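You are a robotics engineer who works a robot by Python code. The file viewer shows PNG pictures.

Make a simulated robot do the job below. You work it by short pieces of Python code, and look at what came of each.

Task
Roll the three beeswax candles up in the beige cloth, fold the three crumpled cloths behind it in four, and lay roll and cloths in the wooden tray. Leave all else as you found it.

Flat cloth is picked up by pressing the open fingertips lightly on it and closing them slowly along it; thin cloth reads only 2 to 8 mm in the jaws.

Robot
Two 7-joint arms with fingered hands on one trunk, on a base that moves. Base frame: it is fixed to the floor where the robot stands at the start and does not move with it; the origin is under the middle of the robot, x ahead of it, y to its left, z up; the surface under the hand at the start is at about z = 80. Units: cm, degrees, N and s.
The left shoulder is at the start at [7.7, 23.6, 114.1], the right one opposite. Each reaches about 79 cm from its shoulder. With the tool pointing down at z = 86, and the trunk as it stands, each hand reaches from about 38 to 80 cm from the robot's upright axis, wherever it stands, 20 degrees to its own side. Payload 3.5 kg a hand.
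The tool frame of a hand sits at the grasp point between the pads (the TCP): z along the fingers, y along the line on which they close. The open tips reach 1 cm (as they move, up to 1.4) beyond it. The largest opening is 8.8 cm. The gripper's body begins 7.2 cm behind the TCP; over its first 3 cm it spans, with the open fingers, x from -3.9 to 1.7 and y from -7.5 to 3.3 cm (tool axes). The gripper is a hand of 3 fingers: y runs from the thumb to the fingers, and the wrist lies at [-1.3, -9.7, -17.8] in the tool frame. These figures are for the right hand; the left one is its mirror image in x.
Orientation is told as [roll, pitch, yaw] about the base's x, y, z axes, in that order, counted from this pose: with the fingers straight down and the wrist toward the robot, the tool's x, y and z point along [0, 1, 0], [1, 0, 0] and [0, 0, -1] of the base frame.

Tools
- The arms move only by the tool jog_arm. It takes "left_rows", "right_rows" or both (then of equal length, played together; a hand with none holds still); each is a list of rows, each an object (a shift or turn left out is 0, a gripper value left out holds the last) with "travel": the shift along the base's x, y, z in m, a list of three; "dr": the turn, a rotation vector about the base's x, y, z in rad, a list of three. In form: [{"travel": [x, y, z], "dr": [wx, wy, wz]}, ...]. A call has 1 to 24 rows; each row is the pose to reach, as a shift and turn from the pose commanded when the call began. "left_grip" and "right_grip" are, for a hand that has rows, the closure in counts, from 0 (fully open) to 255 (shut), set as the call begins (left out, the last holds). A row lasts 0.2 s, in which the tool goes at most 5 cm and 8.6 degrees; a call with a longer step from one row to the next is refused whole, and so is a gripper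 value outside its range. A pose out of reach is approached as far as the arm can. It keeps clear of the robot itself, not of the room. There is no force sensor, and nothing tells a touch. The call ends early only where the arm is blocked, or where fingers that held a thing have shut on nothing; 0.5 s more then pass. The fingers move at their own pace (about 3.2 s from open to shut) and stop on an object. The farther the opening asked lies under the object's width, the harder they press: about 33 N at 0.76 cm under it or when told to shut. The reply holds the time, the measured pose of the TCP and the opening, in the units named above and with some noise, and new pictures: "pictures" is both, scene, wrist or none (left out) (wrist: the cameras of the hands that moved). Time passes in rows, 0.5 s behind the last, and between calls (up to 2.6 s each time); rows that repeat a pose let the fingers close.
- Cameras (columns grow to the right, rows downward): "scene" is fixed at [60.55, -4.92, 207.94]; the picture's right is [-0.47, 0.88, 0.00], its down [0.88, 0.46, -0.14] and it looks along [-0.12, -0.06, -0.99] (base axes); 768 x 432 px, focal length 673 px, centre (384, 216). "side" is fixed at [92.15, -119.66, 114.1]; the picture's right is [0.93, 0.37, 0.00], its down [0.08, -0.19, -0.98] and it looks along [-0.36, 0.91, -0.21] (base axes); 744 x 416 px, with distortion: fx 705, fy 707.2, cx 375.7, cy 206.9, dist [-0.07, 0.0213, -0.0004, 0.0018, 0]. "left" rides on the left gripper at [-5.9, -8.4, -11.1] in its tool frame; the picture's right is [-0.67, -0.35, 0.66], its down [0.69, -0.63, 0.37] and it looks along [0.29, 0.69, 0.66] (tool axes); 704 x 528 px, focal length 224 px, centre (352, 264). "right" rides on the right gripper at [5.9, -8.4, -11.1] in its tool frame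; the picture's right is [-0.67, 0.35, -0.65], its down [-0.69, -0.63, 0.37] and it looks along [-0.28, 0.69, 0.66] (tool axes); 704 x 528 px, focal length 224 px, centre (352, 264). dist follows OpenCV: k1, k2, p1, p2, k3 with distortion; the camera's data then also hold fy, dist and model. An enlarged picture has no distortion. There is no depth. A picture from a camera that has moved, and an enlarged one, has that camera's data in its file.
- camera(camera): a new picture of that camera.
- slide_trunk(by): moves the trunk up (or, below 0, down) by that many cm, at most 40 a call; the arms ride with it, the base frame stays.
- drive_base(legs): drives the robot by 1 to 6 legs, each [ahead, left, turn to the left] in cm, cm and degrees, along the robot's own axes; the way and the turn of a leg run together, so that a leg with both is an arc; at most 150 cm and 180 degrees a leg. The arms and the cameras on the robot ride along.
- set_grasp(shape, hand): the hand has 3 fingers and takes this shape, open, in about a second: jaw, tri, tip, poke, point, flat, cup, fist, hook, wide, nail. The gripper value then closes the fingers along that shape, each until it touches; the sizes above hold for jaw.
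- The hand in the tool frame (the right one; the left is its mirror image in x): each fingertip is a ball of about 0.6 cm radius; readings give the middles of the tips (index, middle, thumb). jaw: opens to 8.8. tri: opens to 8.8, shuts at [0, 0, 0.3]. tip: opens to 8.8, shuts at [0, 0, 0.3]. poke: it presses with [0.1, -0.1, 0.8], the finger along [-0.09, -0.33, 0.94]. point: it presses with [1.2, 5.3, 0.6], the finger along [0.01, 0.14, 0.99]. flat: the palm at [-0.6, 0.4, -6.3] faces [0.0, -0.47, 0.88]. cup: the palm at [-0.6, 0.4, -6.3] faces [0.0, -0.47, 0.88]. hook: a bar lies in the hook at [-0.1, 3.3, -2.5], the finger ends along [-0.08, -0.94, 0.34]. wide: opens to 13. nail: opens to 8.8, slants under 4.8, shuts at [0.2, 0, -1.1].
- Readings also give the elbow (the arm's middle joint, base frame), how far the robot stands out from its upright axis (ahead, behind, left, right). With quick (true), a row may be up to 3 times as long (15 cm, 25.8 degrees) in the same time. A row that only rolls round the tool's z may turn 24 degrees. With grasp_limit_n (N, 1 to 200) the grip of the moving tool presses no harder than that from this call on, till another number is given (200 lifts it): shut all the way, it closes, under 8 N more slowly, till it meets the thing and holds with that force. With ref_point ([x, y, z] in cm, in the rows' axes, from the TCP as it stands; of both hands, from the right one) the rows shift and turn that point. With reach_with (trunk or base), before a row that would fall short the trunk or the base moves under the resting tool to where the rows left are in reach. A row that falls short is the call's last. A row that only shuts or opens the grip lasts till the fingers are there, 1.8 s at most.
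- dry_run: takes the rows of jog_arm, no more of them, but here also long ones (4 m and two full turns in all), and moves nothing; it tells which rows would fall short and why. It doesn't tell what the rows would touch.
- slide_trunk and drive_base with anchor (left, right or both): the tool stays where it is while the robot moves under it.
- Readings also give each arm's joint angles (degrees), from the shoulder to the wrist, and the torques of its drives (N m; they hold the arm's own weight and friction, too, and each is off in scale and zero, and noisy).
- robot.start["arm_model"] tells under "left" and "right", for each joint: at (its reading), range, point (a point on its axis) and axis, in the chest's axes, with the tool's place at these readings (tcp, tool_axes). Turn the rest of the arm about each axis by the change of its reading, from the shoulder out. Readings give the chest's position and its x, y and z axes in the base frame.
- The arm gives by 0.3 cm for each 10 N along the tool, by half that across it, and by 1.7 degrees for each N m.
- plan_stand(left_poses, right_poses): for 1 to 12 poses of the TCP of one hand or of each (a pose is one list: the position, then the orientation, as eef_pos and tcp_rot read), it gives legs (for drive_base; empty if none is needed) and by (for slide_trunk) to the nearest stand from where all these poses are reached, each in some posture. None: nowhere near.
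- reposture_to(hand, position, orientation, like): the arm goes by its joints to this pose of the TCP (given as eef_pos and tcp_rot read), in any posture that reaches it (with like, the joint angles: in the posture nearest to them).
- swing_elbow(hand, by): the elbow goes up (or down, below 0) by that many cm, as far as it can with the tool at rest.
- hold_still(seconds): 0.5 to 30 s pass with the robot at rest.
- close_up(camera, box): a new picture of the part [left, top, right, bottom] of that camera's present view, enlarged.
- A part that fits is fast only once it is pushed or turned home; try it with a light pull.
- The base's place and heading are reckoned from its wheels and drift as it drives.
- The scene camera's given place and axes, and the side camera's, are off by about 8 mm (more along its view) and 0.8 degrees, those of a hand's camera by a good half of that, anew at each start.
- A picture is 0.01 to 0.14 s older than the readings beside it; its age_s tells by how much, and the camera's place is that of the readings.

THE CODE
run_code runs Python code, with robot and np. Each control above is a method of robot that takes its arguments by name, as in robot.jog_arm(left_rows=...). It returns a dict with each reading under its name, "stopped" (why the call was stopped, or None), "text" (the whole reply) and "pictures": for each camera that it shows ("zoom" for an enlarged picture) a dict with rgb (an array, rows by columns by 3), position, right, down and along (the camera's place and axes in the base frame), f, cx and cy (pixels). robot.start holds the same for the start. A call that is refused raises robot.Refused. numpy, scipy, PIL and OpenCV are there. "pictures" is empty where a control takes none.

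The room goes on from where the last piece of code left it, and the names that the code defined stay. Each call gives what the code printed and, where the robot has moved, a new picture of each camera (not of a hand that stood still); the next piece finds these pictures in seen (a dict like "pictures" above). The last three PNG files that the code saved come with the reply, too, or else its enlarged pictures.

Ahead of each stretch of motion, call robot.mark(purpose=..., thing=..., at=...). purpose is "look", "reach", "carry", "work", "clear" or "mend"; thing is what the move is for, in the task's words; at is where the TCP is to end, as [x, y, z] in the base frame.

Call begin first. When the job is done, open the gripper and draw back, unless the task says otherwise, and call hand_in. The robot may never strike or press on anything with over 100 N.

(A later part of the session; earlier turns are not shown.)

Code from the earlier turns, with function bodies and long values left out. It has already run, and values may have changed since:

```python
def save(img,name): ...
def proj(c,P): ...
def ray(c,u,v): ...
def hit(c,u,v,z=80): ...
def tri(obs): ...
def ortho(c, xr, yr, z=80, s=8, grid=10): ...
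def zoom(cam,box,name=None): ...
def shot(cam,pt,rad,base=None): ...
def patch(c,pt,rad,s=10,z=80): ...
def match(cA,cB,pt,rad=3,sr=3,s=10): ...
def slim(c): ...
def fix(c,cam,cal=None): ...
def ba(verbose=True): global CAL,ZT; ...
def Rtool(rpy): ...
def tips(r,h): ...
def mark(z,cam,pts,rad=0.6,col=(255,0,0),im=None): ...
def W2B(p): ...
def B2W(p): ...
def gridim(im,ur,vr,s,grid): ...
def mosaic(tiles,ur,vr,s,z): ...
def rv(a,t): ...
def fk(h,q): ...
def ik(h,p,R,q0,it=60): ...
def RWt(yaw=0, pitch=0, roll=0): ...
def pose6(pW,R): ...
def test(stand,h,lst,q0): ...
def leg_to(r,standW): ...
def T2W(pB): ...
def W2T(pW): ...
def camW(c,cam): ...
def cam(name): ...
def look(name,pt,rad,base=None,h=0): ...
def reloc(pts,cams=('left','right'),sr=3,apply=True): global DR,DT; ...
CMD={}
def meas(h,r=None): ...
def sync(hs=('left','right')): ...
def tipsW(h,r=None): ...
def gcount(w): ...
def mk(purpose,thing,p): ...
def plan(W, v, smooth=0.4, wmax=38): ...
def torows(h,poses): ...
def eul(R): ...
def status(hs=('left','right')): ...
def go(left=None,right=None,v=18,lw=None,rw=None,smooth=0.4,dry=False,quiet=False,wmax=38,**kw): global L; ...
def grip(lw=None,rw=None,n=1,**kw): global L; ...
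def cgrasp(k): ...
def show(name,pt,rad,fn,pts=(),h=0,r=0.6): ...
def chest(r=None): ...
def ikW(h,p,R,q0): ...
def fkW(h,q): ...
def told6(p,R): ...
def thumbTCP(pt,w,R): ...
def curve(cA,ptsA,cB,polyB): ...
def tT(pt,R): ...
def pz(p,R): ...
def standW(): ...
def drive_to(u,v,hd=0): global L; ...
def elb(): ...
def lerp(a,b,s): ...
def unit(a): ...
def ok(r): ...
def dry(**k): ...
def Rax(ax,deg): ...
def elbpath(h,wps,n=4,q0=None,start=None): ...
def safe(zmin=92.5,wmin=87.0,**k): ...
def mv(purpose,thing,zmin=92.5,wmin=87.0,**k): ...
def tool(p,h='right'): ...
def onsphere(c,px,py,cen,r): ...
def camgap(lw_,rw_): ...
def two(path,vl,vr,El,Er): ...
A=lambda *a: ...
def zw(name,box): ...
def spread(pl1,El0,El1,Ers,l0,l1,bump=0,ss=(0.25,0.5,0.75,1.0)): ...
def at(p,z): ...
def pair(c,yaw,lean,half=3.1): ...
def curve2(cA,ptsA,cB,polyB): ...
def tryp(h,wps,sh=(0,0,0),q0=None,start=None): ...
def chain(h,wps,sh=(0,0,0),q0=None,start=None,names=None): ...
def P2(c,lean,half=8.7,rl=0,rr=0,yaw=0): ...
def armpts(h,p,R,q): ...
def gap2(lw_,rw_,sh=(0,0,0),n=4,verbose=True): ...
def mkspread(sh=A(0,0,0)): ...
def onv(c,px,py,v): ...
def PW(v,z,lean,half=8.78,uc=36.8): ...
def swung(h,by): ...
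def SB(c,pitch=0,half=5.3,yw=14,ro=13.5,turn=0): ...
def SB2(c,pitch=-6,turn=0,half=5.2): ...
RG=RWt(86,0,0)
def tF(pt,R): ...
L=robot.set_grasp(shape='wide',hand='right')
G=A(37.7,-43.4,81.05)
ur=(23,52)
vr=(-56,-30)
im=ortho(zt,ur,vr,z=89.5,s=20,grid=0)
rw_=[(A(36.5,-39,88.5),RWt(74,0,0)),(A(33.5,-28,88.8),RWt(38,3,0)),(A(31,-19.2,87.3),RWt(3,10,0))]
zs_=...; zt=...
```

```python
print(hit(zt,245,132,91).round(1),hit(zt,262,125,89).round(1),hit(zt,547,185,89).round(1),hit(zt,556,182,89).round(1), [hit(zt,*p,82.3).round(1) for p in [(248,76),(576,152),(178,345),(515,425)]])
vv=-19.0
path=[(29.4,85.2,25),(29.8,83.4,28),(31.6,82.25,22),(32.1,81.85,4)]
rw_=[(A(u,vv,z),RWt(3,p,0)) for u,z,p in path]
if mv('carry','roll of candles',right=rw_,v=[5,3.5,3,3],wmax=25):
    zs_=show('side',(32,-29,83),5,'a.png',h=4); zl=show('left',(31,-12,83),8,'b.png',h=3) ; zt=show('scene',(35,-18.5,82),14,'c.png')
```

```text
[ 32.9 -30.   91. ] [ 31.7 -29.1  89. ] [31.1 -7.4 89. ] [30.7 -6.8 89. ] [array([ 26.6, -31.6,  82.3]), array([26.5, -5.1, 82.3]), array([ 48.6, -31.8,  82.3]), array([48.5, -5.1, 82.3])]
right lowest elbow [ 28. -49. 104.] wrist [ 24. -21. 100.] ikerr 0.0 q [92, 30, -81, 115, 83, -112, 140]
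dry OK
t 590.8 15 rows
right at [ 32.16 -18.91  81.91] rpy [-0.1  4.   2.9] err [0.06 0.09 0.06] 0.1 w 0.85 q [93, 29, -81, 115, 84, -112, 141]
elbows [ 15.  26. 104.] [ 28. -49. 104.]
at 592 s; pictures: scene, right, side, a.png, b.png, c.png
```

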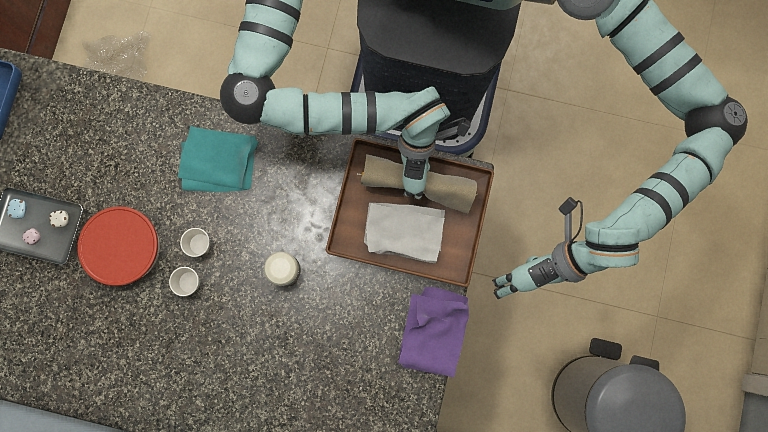

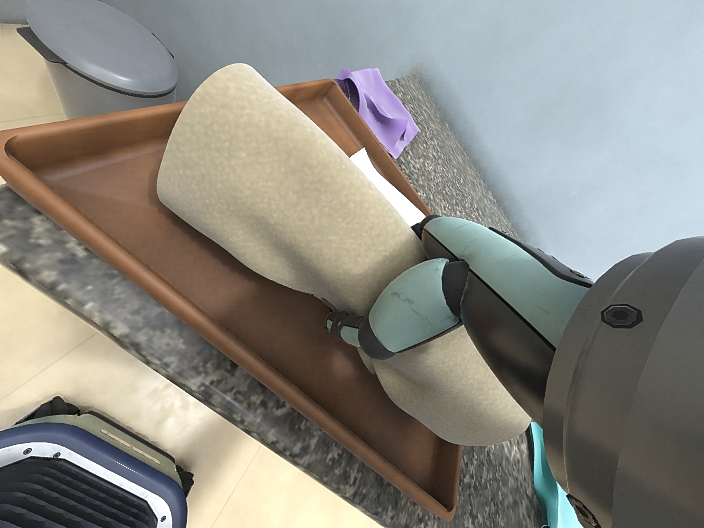

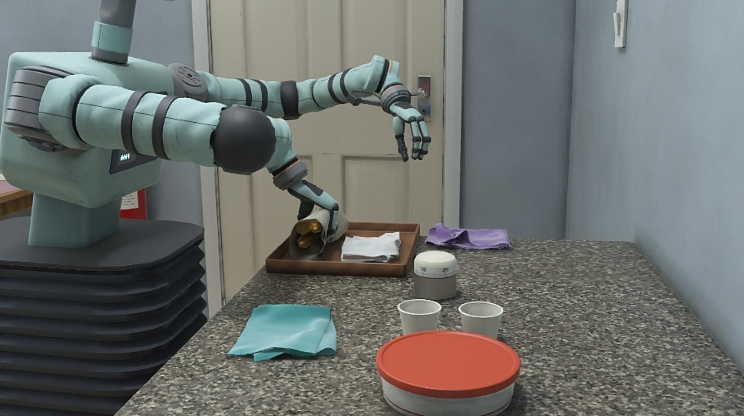

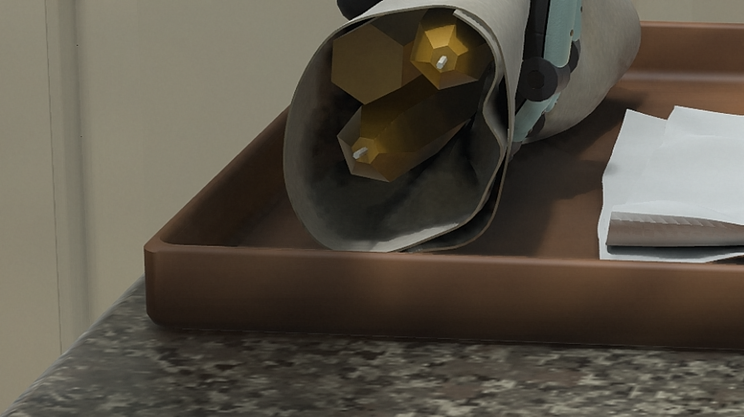

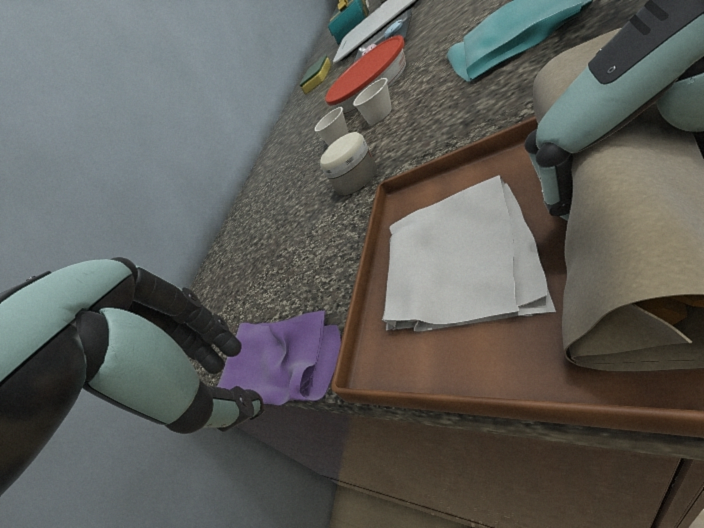

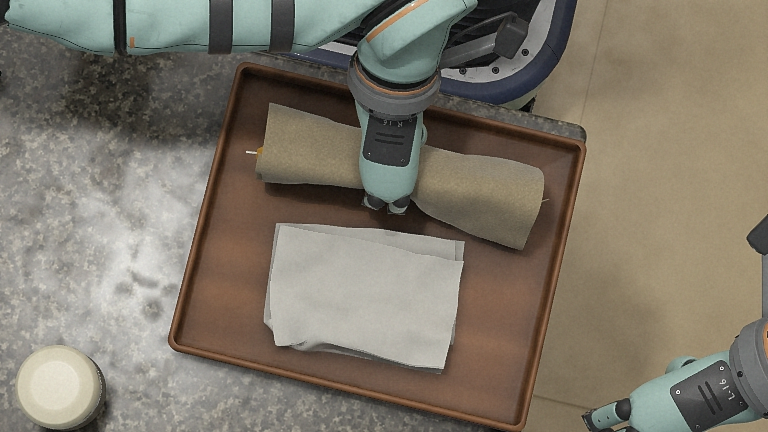

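```python
R3=RWt(3,0,0)
mk('clear','roll of candles',A(31.9,vv,81.8))
go(right=[(A(31.9,vv,81.8),R3),(A(31.9,vv,81.8),R3)],v=[('t',0.5),('t',1.0)],rw=6.4*8.8/13)
print(L['right_fingertips'])
zs_=show('side',(32,-29,83),5,'a.png',h=4); zl=show('left',(31,-12,83),8,'b.png',h=3) ; zt=show('scene',(35,-18.5,82),14,'c.png')
```

```text
t 594.7 10 rows
right at [ 31.96 -18.9   81.84] rpy [0. 0. 3.] err [0.06 0.1  0.04] 0.0 w 6.33 q [93, 29, -83, 118, 81, -115, 145]
[[0.46, 3.8, 0.31], [-0.97, 3.79, 0.26], [0.04, -3.88, 0.23]]
at 595 s; pictures: scene, right, side, a.png, b.png, c.png
```

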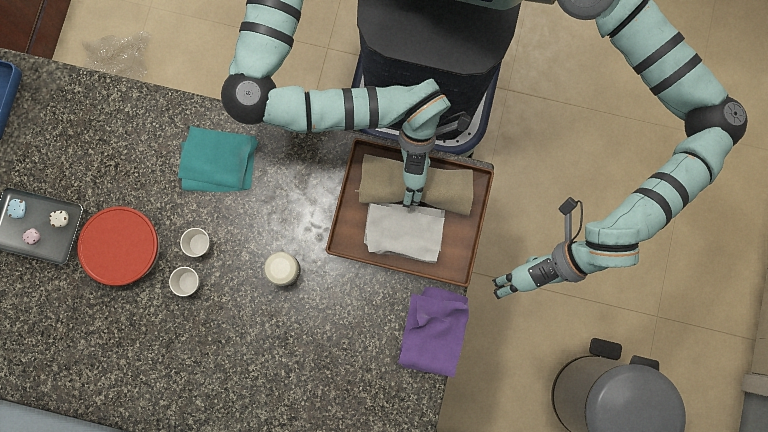

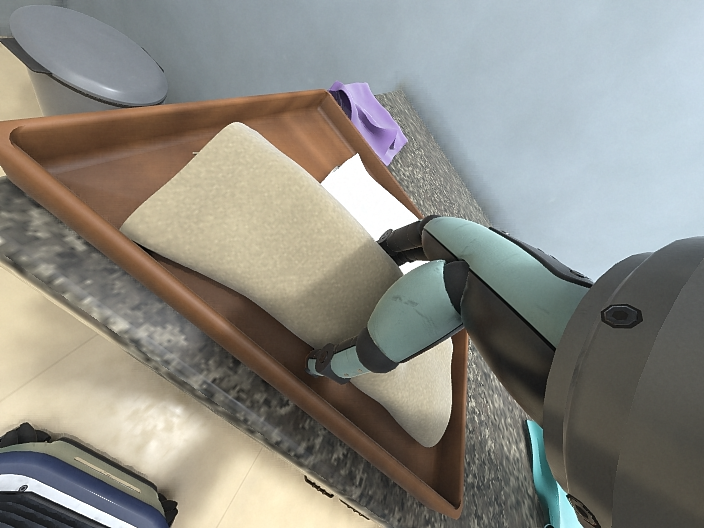

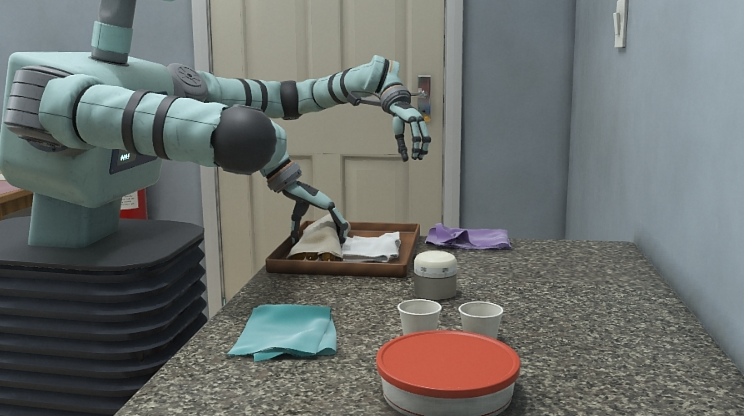

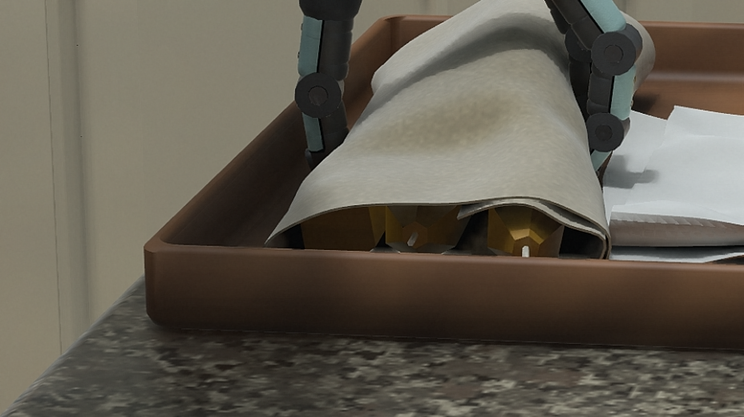

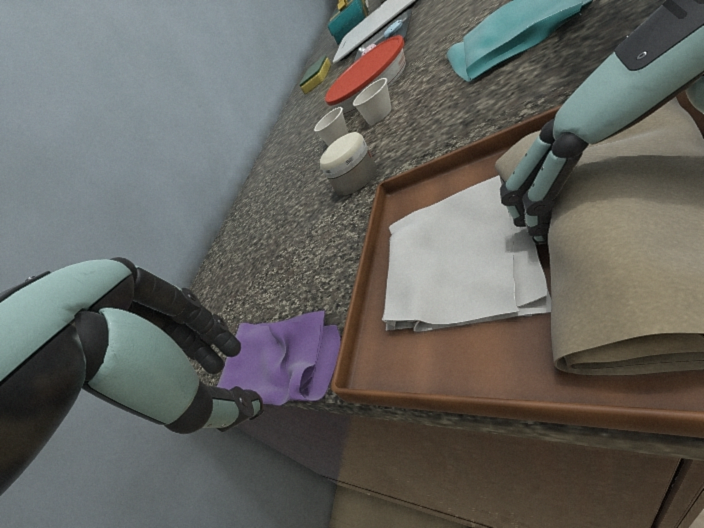

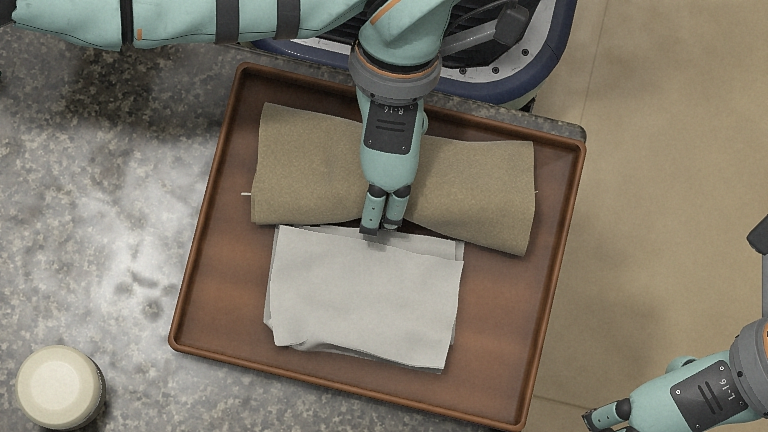

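```python
rw_=[(A(32.0,vv,82.3),R3),(A(32.3,vv,83.1),R3),(A(32.5,vv,88),R3),(A(35,-33,91),RWt(40,0,0))]
if mv('clear','roll of candles',right=rw_,v=[('t',0.35),('t',0.45),7,14],rw=8.2*8.8/13):
    zs_=show('side',(36,-25,82),10,'a.png',h=3); zt=show('scene',(37,-18.5,82),14,'b.png'); zr=show('right',(36,-57,81),11,'c.png')
```

```text
right lowest elbow [ 28. -49. 104.] wrist [ 22. -21. 100.] ikerr 0.0 q [78, 68, -56, 129, 88, -78, 64]
dry OK
t 598.7 15 rows
right at [ 35.04 -32.99  91.03] rpy [-0.2 -0.1 40.3] err [0.04 0.01 0.03] 0.4 w 8.05 q [78, 68, -55, 130, 89, -79, 65]
elbows [ 15.  26. 104.] [ 20. -68. 106.]
at 599 s; pictures: scene, right, side, a.png, b.png, c.png
```

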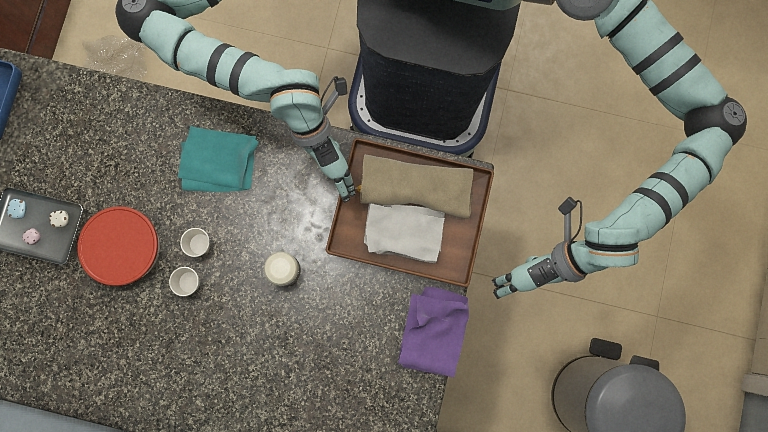

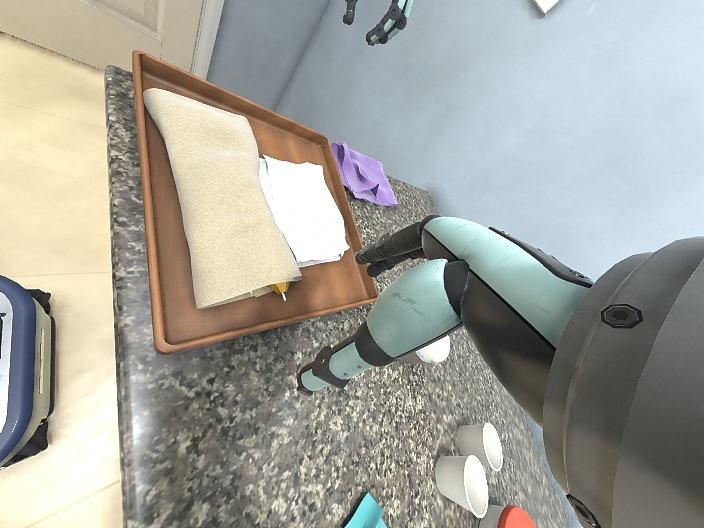

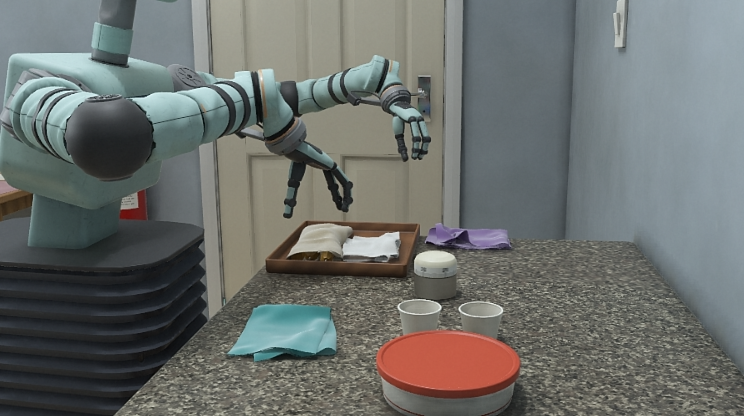

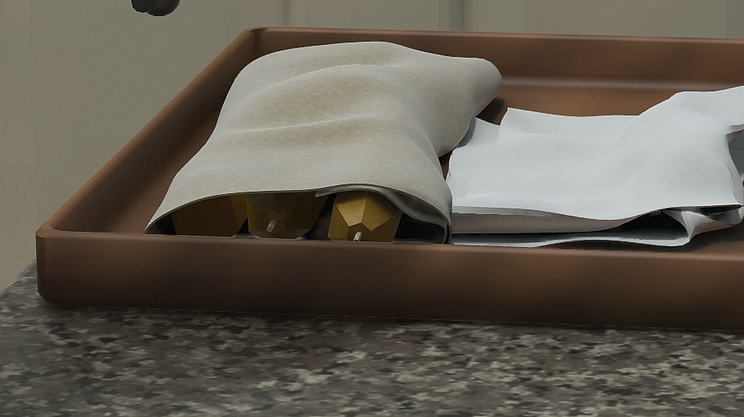

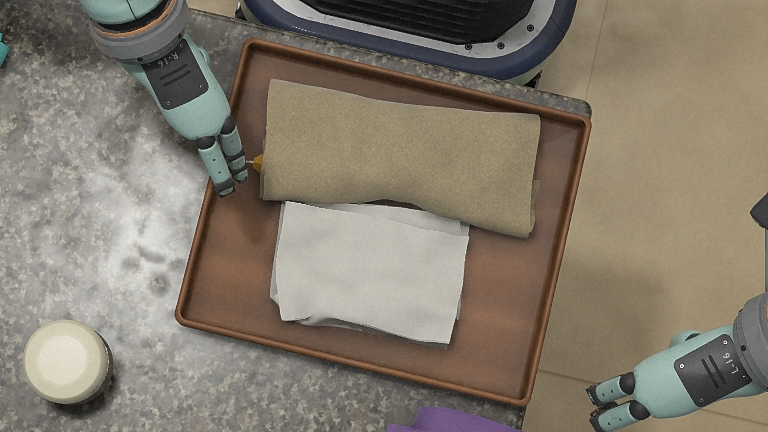

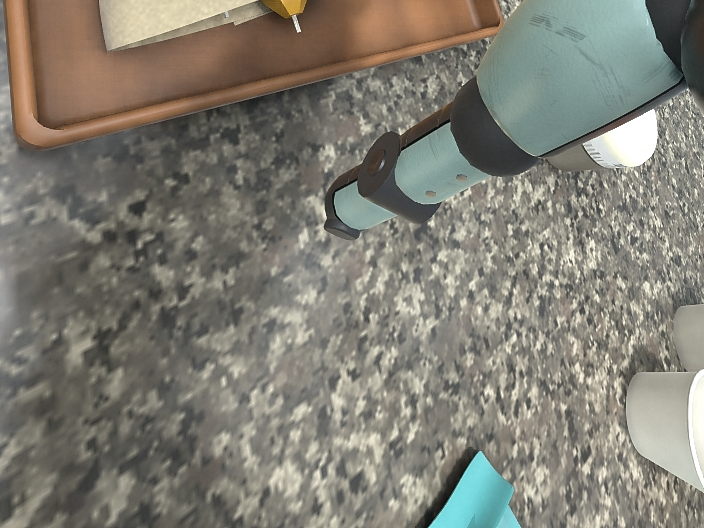

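```python
zt=show('scene',(37,-58,81),10,'a.png')
ur=(27,47); vr=(-69,-46)
im=ortho(zt,ur,vr,z=80.6,s=28,grid=0); save(gridim(im,ur,vr,28,2),'a.png')
zs_=show('side',(37,-58,81),8,'b.png',h=2)
zt2=look('scene',(37,-18.5,82),14)
ur=(24,51); vr=(-34,-3)
im=ortho(zt2,ur,vr,z=82,s=20,grid=0); save(gridim(im,ur,vr,20,2),'c.png')
```

```text
at 599 s; pictures: a.png, b.png, c.png
```

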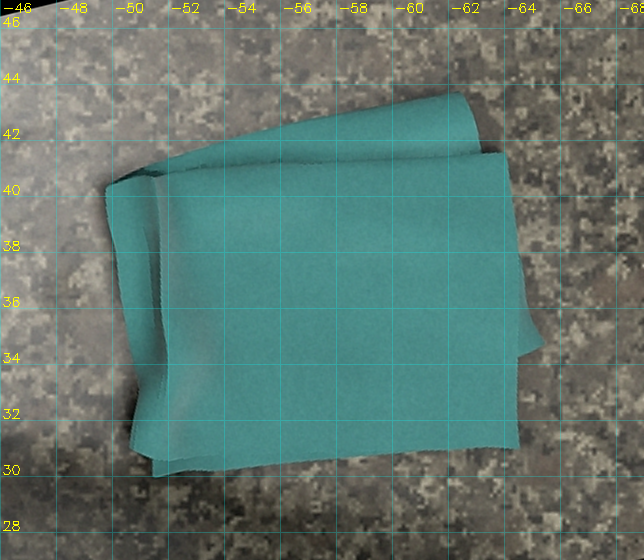

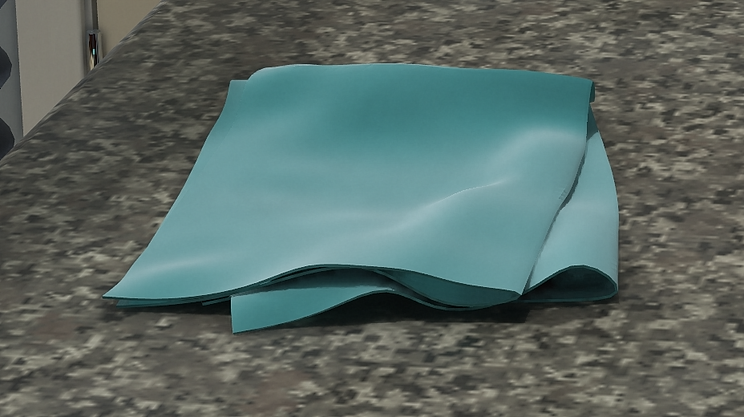

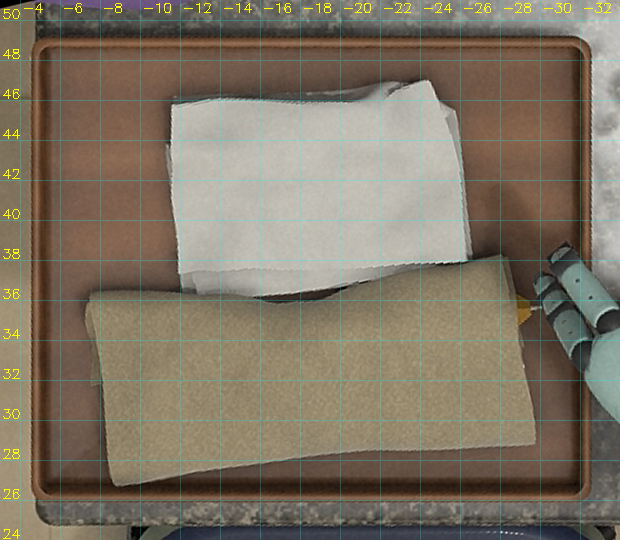

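```python
WS=8.8/13
T=A(36.0,-51.45,81.12); RT=RWt(95,4,0)
rw_=[(A(36,-47,88),RWt(82,2,0)),(at(T,84),RT),(at(T,82.2),RT),(T,RT)]
if mv('reach','teal cloth',right=rw_,v=[15,12,6,3],rw=3.2*WS):
    print(tipsW('right').round(2))
    zr=show('right',(36,-52,81),5,'a.png',h=1); zs_=show('side',(36,-53,81.5),7,'b.png',h=2); zl=show('left',(36,-51,81),6,'c.png',h=2)
```

```text
right lowest elbow [ 13. -73. 103.] wrist [ 38. -60. 100.] ikerr 0.0 q [54, 77, -45, 98, 137, -83, -46]
dry OK
t 602.6 14 rows
right at [ 36.11 -51.38  81.12] rpy [ 0.1  3.7 95.1] err [0.11 0.07 0.  ] 0.3 w 3.25 q [53, 76, -44, 99, 137, -84, -45]
elbows [ 15.  26. 104.] [ 12. -73. 103.]
[[ 35.43 -49.22  80.65]
 [ 36.78 -49.17  80.66]
 [ 36.28 -53.63  81.06]]
at 603 s; pictures: scene, right, side, a.png, b.png, c.png
```

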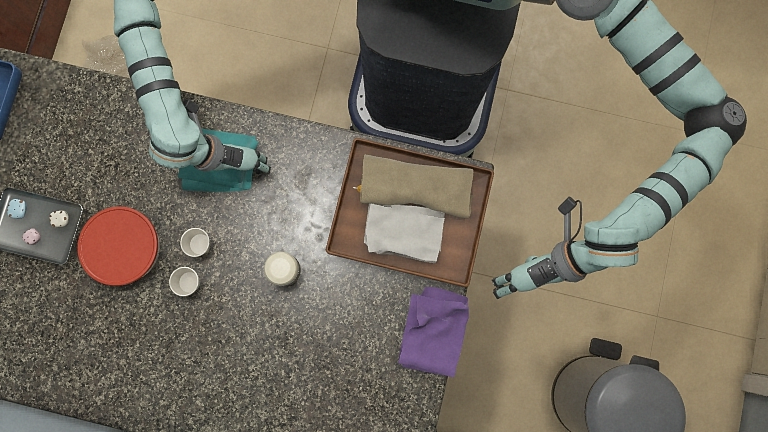

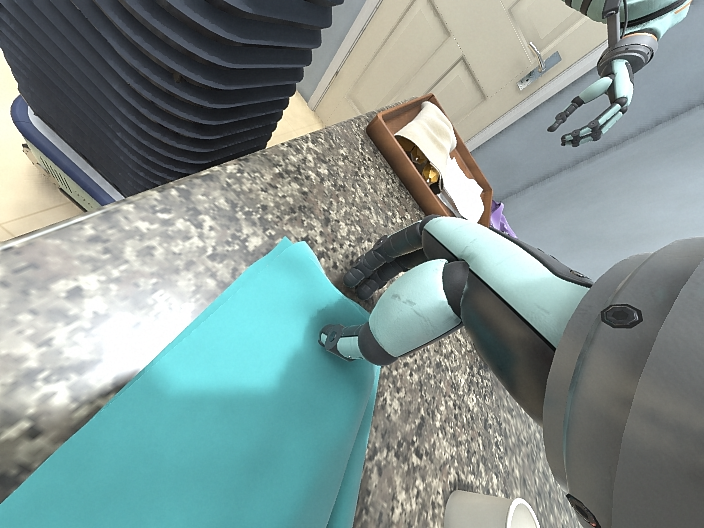

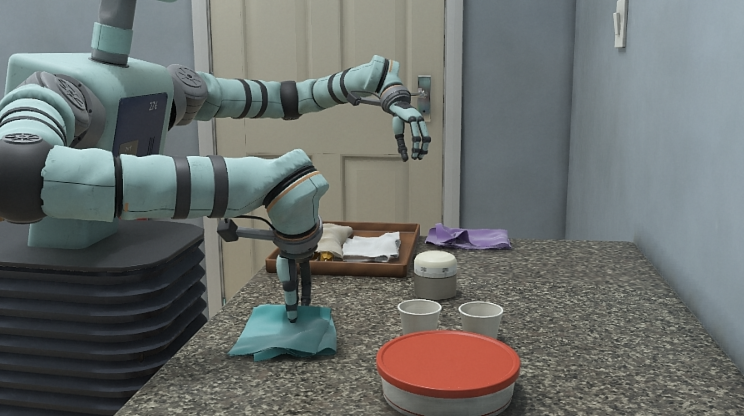

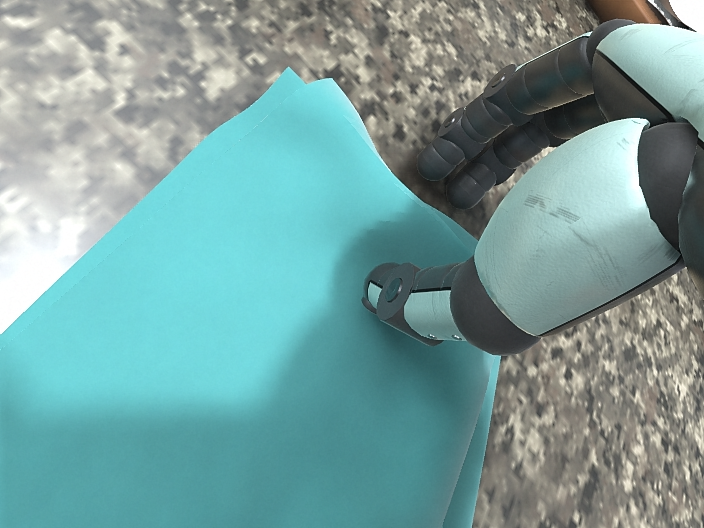

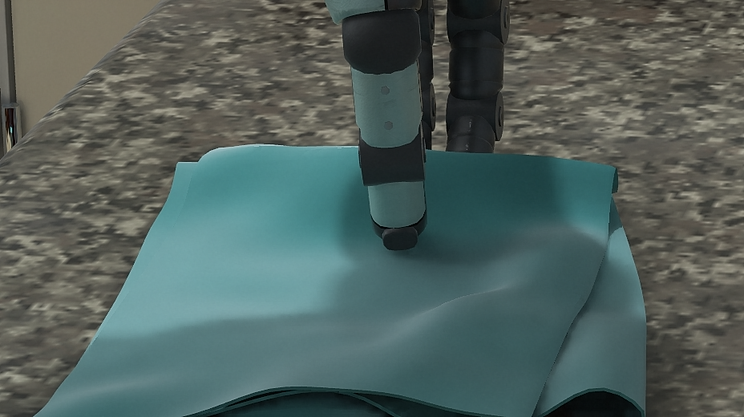

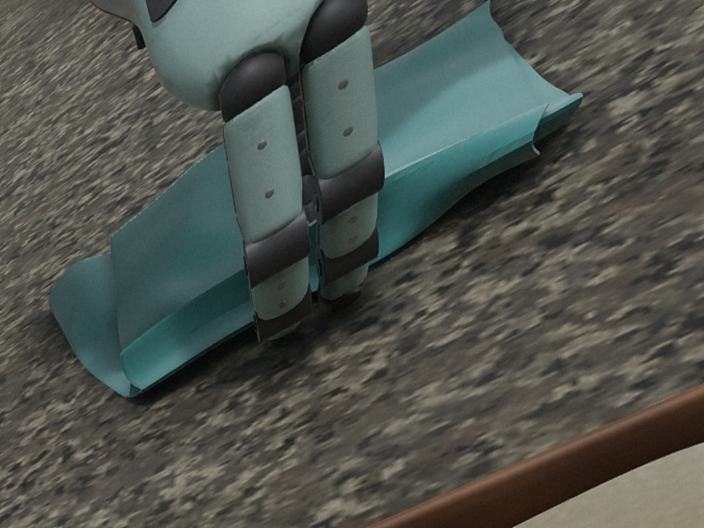

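```python
mk('reach','teal cloth',T)
go(right=[(T,RT)],v=[('t',1.4)],rw=0,grasp_limit_n=14)
print(L['right_fingertips'])
zr=show('right',(36,-52,81),5,'a.png',h=1); zs_=show('side',(36,-53,81.5),7,'b.png',h=2); zl=show('left',(36,-51,81),6,'c.png',h=2)
```

```text
t 606.3 9 rows
right at [ 36.13 -51.38  81.26] rpy [ 0.   3.8 95.1] err [0.13 0.07 0.14] 0.2 w 0.0 q [54, 77, -44, 99, 137, -84, -44]
[[0.11, 0.37, 0.31], [-0.87, 0.27, 0.36], [-0.01, -0.99, 0.38]]
at 606 s; pictures: scene, right, side, a.png, b.png, c.png
```

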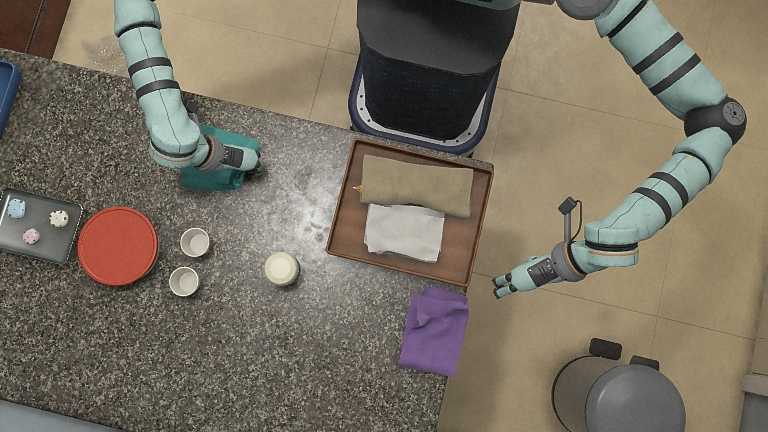

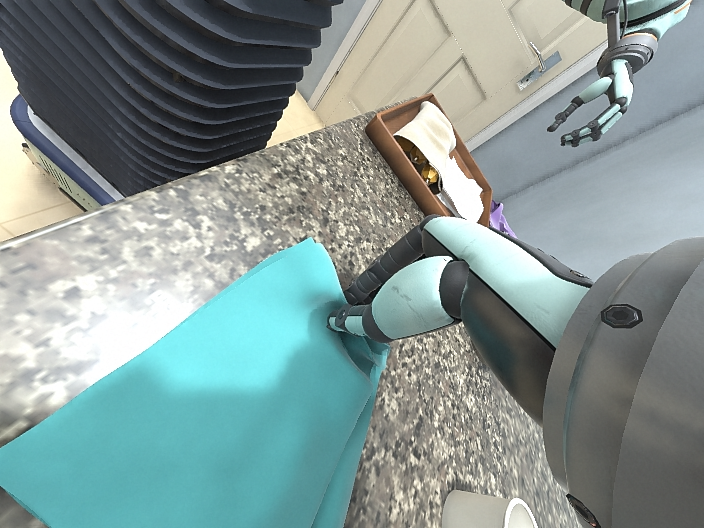

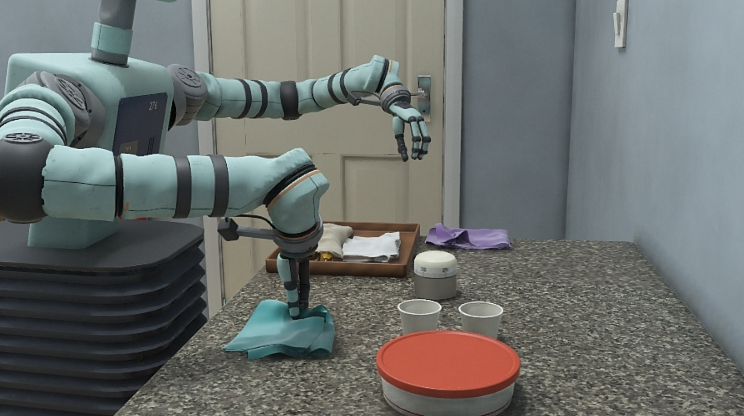

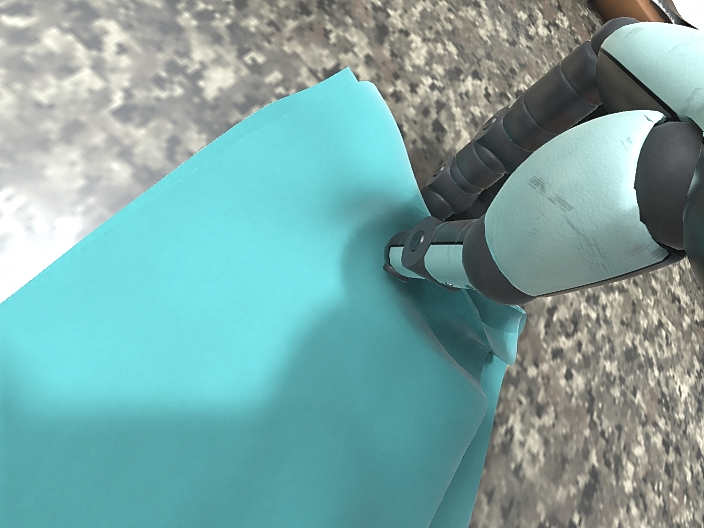

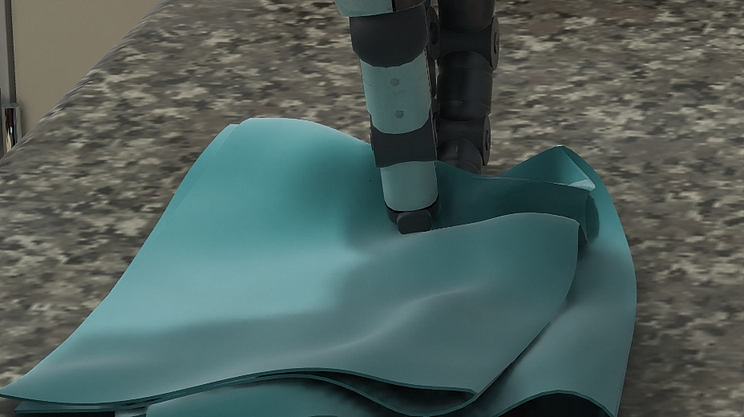

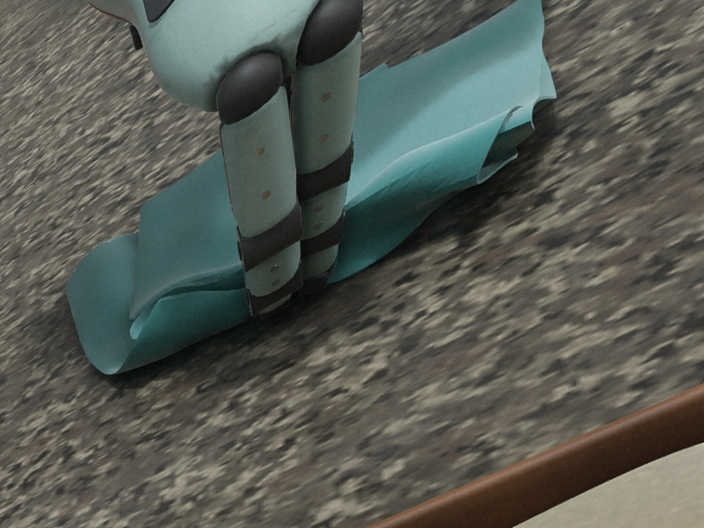

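```python
rw_=[(A(36,-51.6,84),RT),(A(36,-53,93),RWt(95,10,0)),(A(37,-50,99.5),RWt(93,15,0)),(A(42,-32,100),RWt(90,18,0))]
if mv('carry','teal cloth',right=rw_,v=[4,8,10,12]):
    print(L['right_fingertips'])
    zr=show('right',(42,-32,92),8,'a.png',h=7); zs_=show('side',(42,-32,92),8,'b.png',h=9); zl=show('left',(42,-32,92),7,'c.png',h=8)
```

```text
right lowest elbow [ 12. -73. 103.] wrist [ 38. -60. 100.] ikerr 0.0 q [100, 50, -58, 85, 139, -109, 4]
dry OK
t 612.0 23 rows
right at [ 42.04 -31.93 100.05] rpy [-0.1 17.8 90.4] err [0.04 0.07 0.05] 0.5 w 0.0 q [101, 50, -58, 86, 140, -108, 4]
elbows [ 15.  26. 104.] [ 26. -58. 112.]
[[0.24, 0.3, 0.26], [-0.86, 0.18, 0.5], [-0.01, -0.99, 0.38]]
at 613 s; pictures: scene, right, side, a.png, b.png, c.png
```

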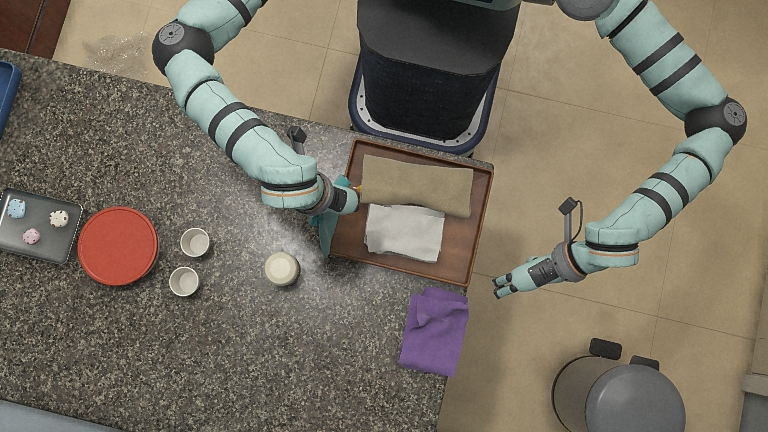

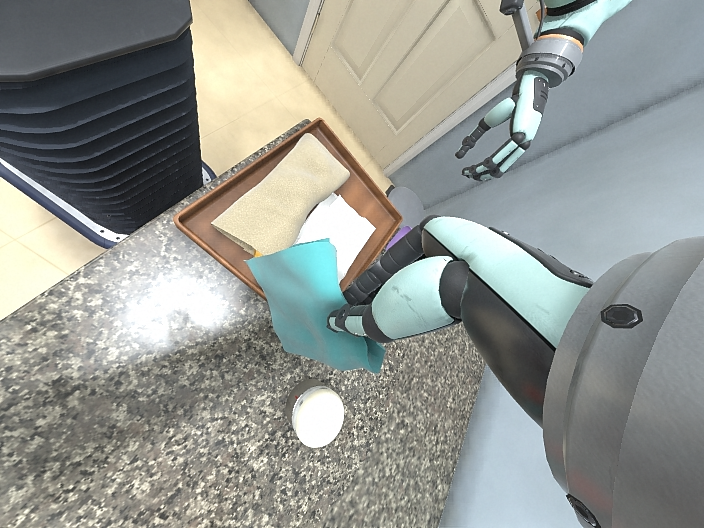

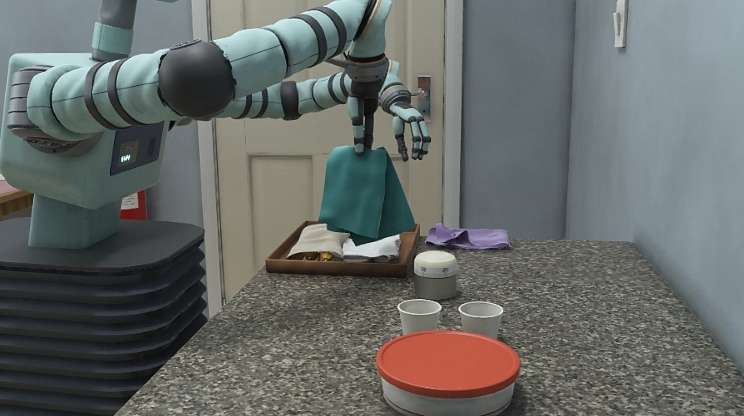

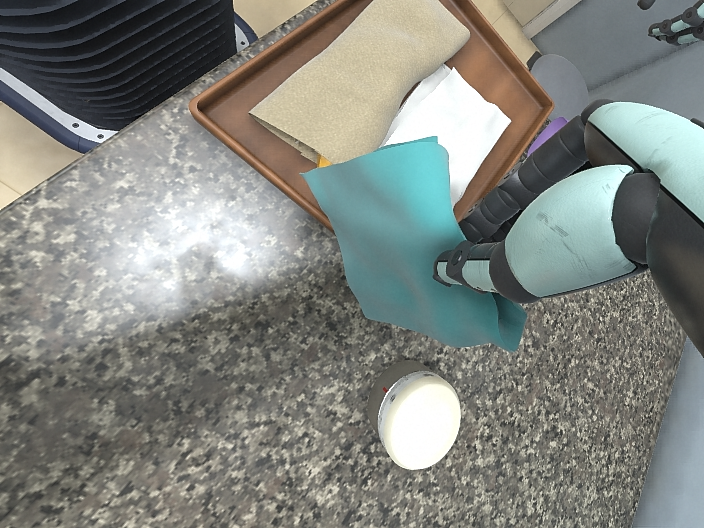

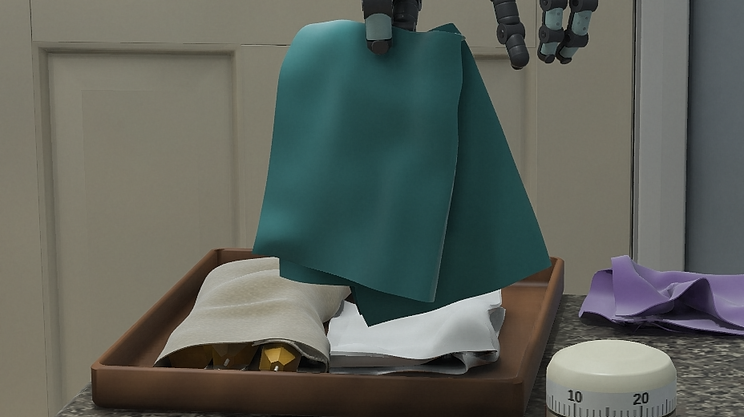

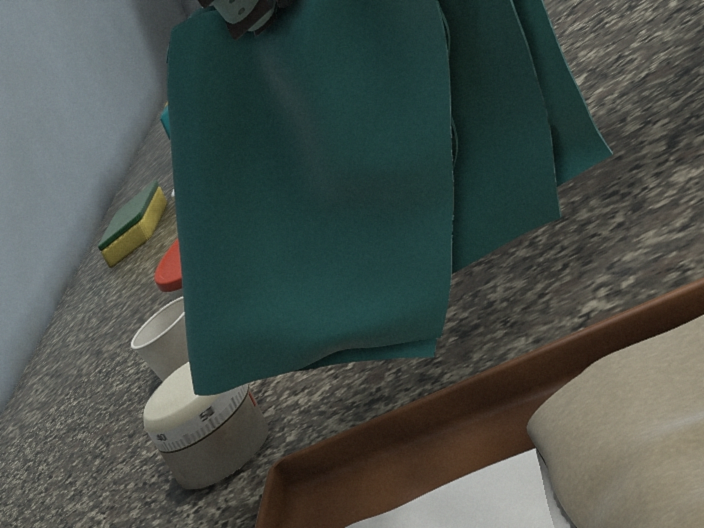

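```python
print('far corner L',tri([(zl,196,394),(zs_,551,264)]))
print('near corner L',tri([(zl,437,357),(zs_,367,326)]))
print('R half near1',tri([(zl,611,153),(zs_,252,252)]),'near2',tri([(zl,560,217),(zs_,280,277)]))
print('R half far',tri([(zr,365,317),(zs_,432,302)]))
curve(zs_,[(400,316),(440,305),(480,290),(520,275)],zl,[(437,357),(380,359),(305,368),(250,385),(196,394)])
P=A(46,-27,108)
for e in [(-90,-120,0),(-90,-120,25),(-90,-130,40),(-70,-120,0),(-60,-120,20),(-45,-120,0),(-20,-120,0),(0,-120,0)]:
    mid=(e[0]*0.7,-70,e[2]*0.5)
    r=tryp('left',[(A(46,-10,101),RWt(*mid)),(P,RWt(*e))]); r.pop('qf'); print(e,r)
```

```text
far corner L (array([ 50.47783022, -31.27932135,  88.42655864]), [0.0, 0.0])
near corner L (array([ 40.85987146, -30.97985499,  84.74280502]), [0.06, 0.06])
R half near1 (array([ 34.98845614, -31.72743741,  88.72290226]), [0.09, 0.09]) near2 (array([ 36.46469096, -31.82861289,  87.45761487]), [0.08, 0.08])
R half far (array([ 44.83033107, -36.29950867,  87.49041505]), [0.18, 0.18])
(400, 316) [ 42.61 -31.39  85.45] [0.01, 0.01]
(440, 305) [ 44.79 -31.83  86.22] [0.0, 0.0]
(480, 290) [ 46.84 -31.63  87.03] [0.01, 0.01]
(520, 275) [ 48.87 -31.29  87.8 ] [0.01, 0.01]
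(-90, -120, 0) {'err': 0.0, 'q': [65, -16, 24, 56, 162, -94, -66], 'elb': [19.0, -11.0, 89.0], 'wr': [47.0, -16.0, 91.0], 'minelb': 83}
(-90, -120, 25) {'err': 0.0, 'q': [48, -21, 9, 81, 152, -56, -92], 'elb': [12.0, -12.0, 84.0], 'wr': [40.0, -17.0, 91.0], 'minelb': 80}
(-90, -130, 40) {'err': 0.0, 'q': [52, 7, -36, 86, 42, 59, -22], 'elb': [18.0, -1.0, 84.0], 'wr': [36.0, -22.0, 91.0], 'minelb': 83}
(-70, -120, 0) {'err': 0.0, 'q': [55, -16, 11, 69, 162, -75, -92], 'elb': [16.0, -10.0, 86.0], 'wr': [44.0, -17.0, 91.0], 'minelb': 80}
(-60, -120, 20) {'err': 0.0, 'q': [45, -8, -16, 84, -3, 47, -3], 'elb': [13.0, -7.0, 82.0], 'wr': [37.0, -21.0, 91.0], 'minelb': 79}
(-45, -120, 0) {'err': 0.0, 'q': [50, -1, -18, 80, -7, 54, -1], 'elb': [16.0, -3.0, 83.0], 'wr': [39.0, -19.0, 91.0], 'minelb': 80}
(-20, -120, 0) {'err': 0.1, 'q': [44, -21, -4, 82, -31, 53, -14], 'elb': [11.0, -12.0, 83.0], 'wr': [37.0, -22.0, 91.0], 'minelb': 78}
(0, -120, 0) {'err': 0.0, 'q': [61, 9, -48, 80, -93, -82, 134], 'elb': [21.0, -1.0, 87.0], 'wr': [35.0, -26.0, 91.0], 'minelb': 83}
at 613 s; pictures: none, as the robot has not moved
```

```python
rw_=[(A(43.3,-32.3,97.5),RWt(90,-15,18)),(A(43.3,-33.5,93.3),RWt(91,-18,18)),(A(43.3,-37,92),RWt(95,-18,15)),(A(43.3,-40.2,89),RWt(100,-18,11)),(A(43.3,-41.7,85.5),RWt(104,-18,7)),(A(43.3,-42.0,82.8),RWt(107,-18,3))]
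PLp=A(43.5,-21,91)
lw_=[(lerp(CMD['left'][0],PLp,s),RWt(*lerp(A(-45,-12,-5),A(-90,-40,0),s))) for s in (0.2,0.35,0.55,0.75,0.9,1.0)]
g=gap2(lw_,rw_)
print(safe(left=lw_,right=rw_,v=[8,6,7,7,7,5]))
```

```text
gap 24.9 L [46. -4. 94.] [62, 67, -33, 100, 116, -61, -1] [ 17.  25. 102.] R [ 43. -32.  98.] [83, 49, -46, 70, 159, -103, -15] [ 26. -59. 104.]
gap 23.1 L [46. -7. 94.] [60, 63, -32, 99, 117, -60, -9] [ 17.  23. 100.] R [ 43. -34.  93.] [77, 48, -44, 69, 159, -102, -21] [ 25. -60. 102.]
gap 22.6 L [ 45. -12.  93.] [59, 55, -31, 97, 122, -60, -20] [19. 21. 97.] R [ 43. -37.  92.] [75, 50, -43, 67, 161, -108, -26] [ 24. -61. 101.]
gap 21.6 L [ 44. -16.  92.] [59, 47, -30, 93, 127, -63, -30] [20. 18. 94.] R [ 43. -40.  89.] [72, 51, -42, 65, 162, -113, -34] [ 23. -62. 100.]
gap 20.1 L [ 44. -19.  91.] [59, 41, -30, 88, 132, -67, -37] [21. 15. 92.] R [ 43. -42.  86.] [68, 50, -40, 63, 160, -114, -42] [ 22. -62.  98.]
gap 18.8 L [ 44. -21.  91.] [60, 36, -29, 84, 135, -70, -42] [21. 13. 92.] R [ 43. -42.  83.] [65, 48, -38, 62, 156, -112, -49] [ 22. -62.  97.]
left lowest elbow [21. 13. 92.] wrist [45. -2. 98.] ikerr 0.0 q [60, 36, -29, 84, 135, -70, -42]
right lowest elbow [ 22. -62.  97.] wrist [ 50. -55.  97.] ikerr 0.0 q [65, 48, -38, 62, 156, -112, -49]
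dry OK
False
at 616 s; pictures: scene, side
```

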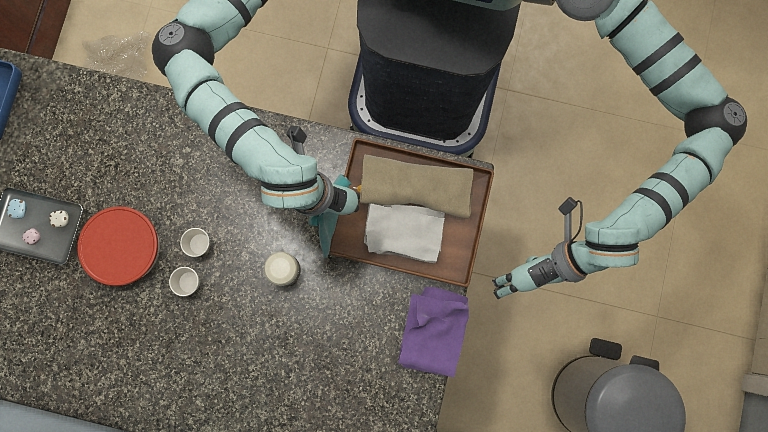

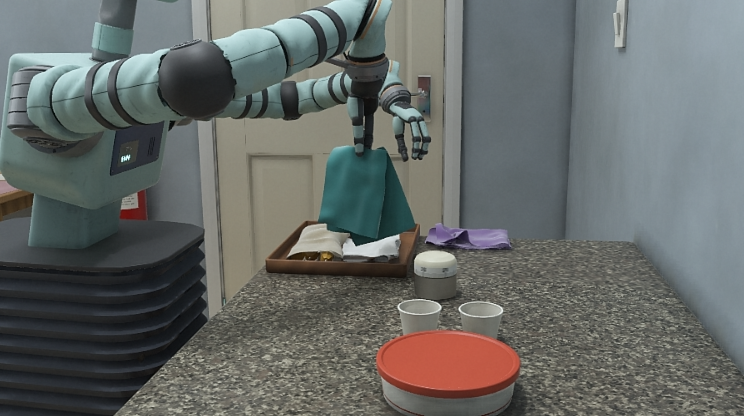

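```python
rw_=[(A(42.5,-31.8,97.5),RWt(90,-10,14)),(A(42.5,-33.2,93.3),RWt(90,-12,14)),(A(42.5,-36.8,92),RWt(93,-13,12)),(A(42.5,-40.0,89),RWt(97,-14,9)),(A(42.5,-41.4,85.5),RWt(101,-15,5)),(A(42.5,-41.7,82.9),RWt(104,-15,2))]
chain('right',rw_)
if mv('mend','teal cloth: offer its hem over the rim',left=lw_,right=rw_,v=[8,6,7,7,7,5],zmin=90):
    zl=show('left',(43,-32,82),7,'a.png',h=2); zt=show('scene',(42,-35,82),9,'b.png'); zs_=show('side',(42,-37,82),8,'c.png',h=3)
```

```text
r 0 [ 42. -32.  98.] err 0.0 q [84, 50, -46, 77, 152, -99, -12] elb [ 25. -60. 105.] wr [ 48. -44. 112.]
r 1 [ 42. -33.  93.] err 0.0 q [78, 51, -45, 77, 150, -97, -18] elb [ 24. -61. 102.] wr [ 48. -46. 108.]
r 2 [ 42. -37.  92.] err 0.0 q [74, 53, -43, 76, 153, -101, -24] elb [ 23. -63. 102.] wr [ 48. -50. 107.]
r 3 [ 42. -40.  89.] err 0.0 q [70, 54, -41, 74, 155, -104, -32] elb [ 22. -64. 100.] wr [ 48. -53. 104.]
r 4 [ 42. -41.  86.] err 0.0 q [65, 53, -39, 72, 153, -105, -41] elb [ 21. -64.  98.] wr [ 48. -55. 100.]
r 5 [ 42. -42.  83.] err 0.0 q [62, 52, -38, 71, 150, -104, -47] elb [ 20. -64.  97.] wr [ 48. -55.  98.]
left lowest elbow [21. 13. 92.] wrist [45. -2. 98.] ikerr 0.0 q [60, 36, -29, 84, 135, -70, -42]
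right lowest elbow [ 20. -64.  97.] wrist [ 48. -55.  98.] ikerr 0.0 q [62, 52, -38, 71, 150, -104, -47]
dry OK
t 623.7 22 rows
left at [ 43.51 -21.08  91.  ] rpy [ -0.1 -39.8 -90.3] err [ 0.01 -0.08 -0.  ] 0.4 w 2.1 q [60, 36, -29, 84, 135, -71, -41]
right at [ 42.55 -41.71  82.96] rpy [  1.9 -15.1 104. ] err [ 0.05 -0.01  0.06] 0.1 w 0.0 q [62, 52, -37, 73, 150, -105, -46]
elbows [21. 13. 92.] [ 20. -64.  96.]
at 624 s; pictures: scene, right, left, side, a.png, b.png, c.png
```

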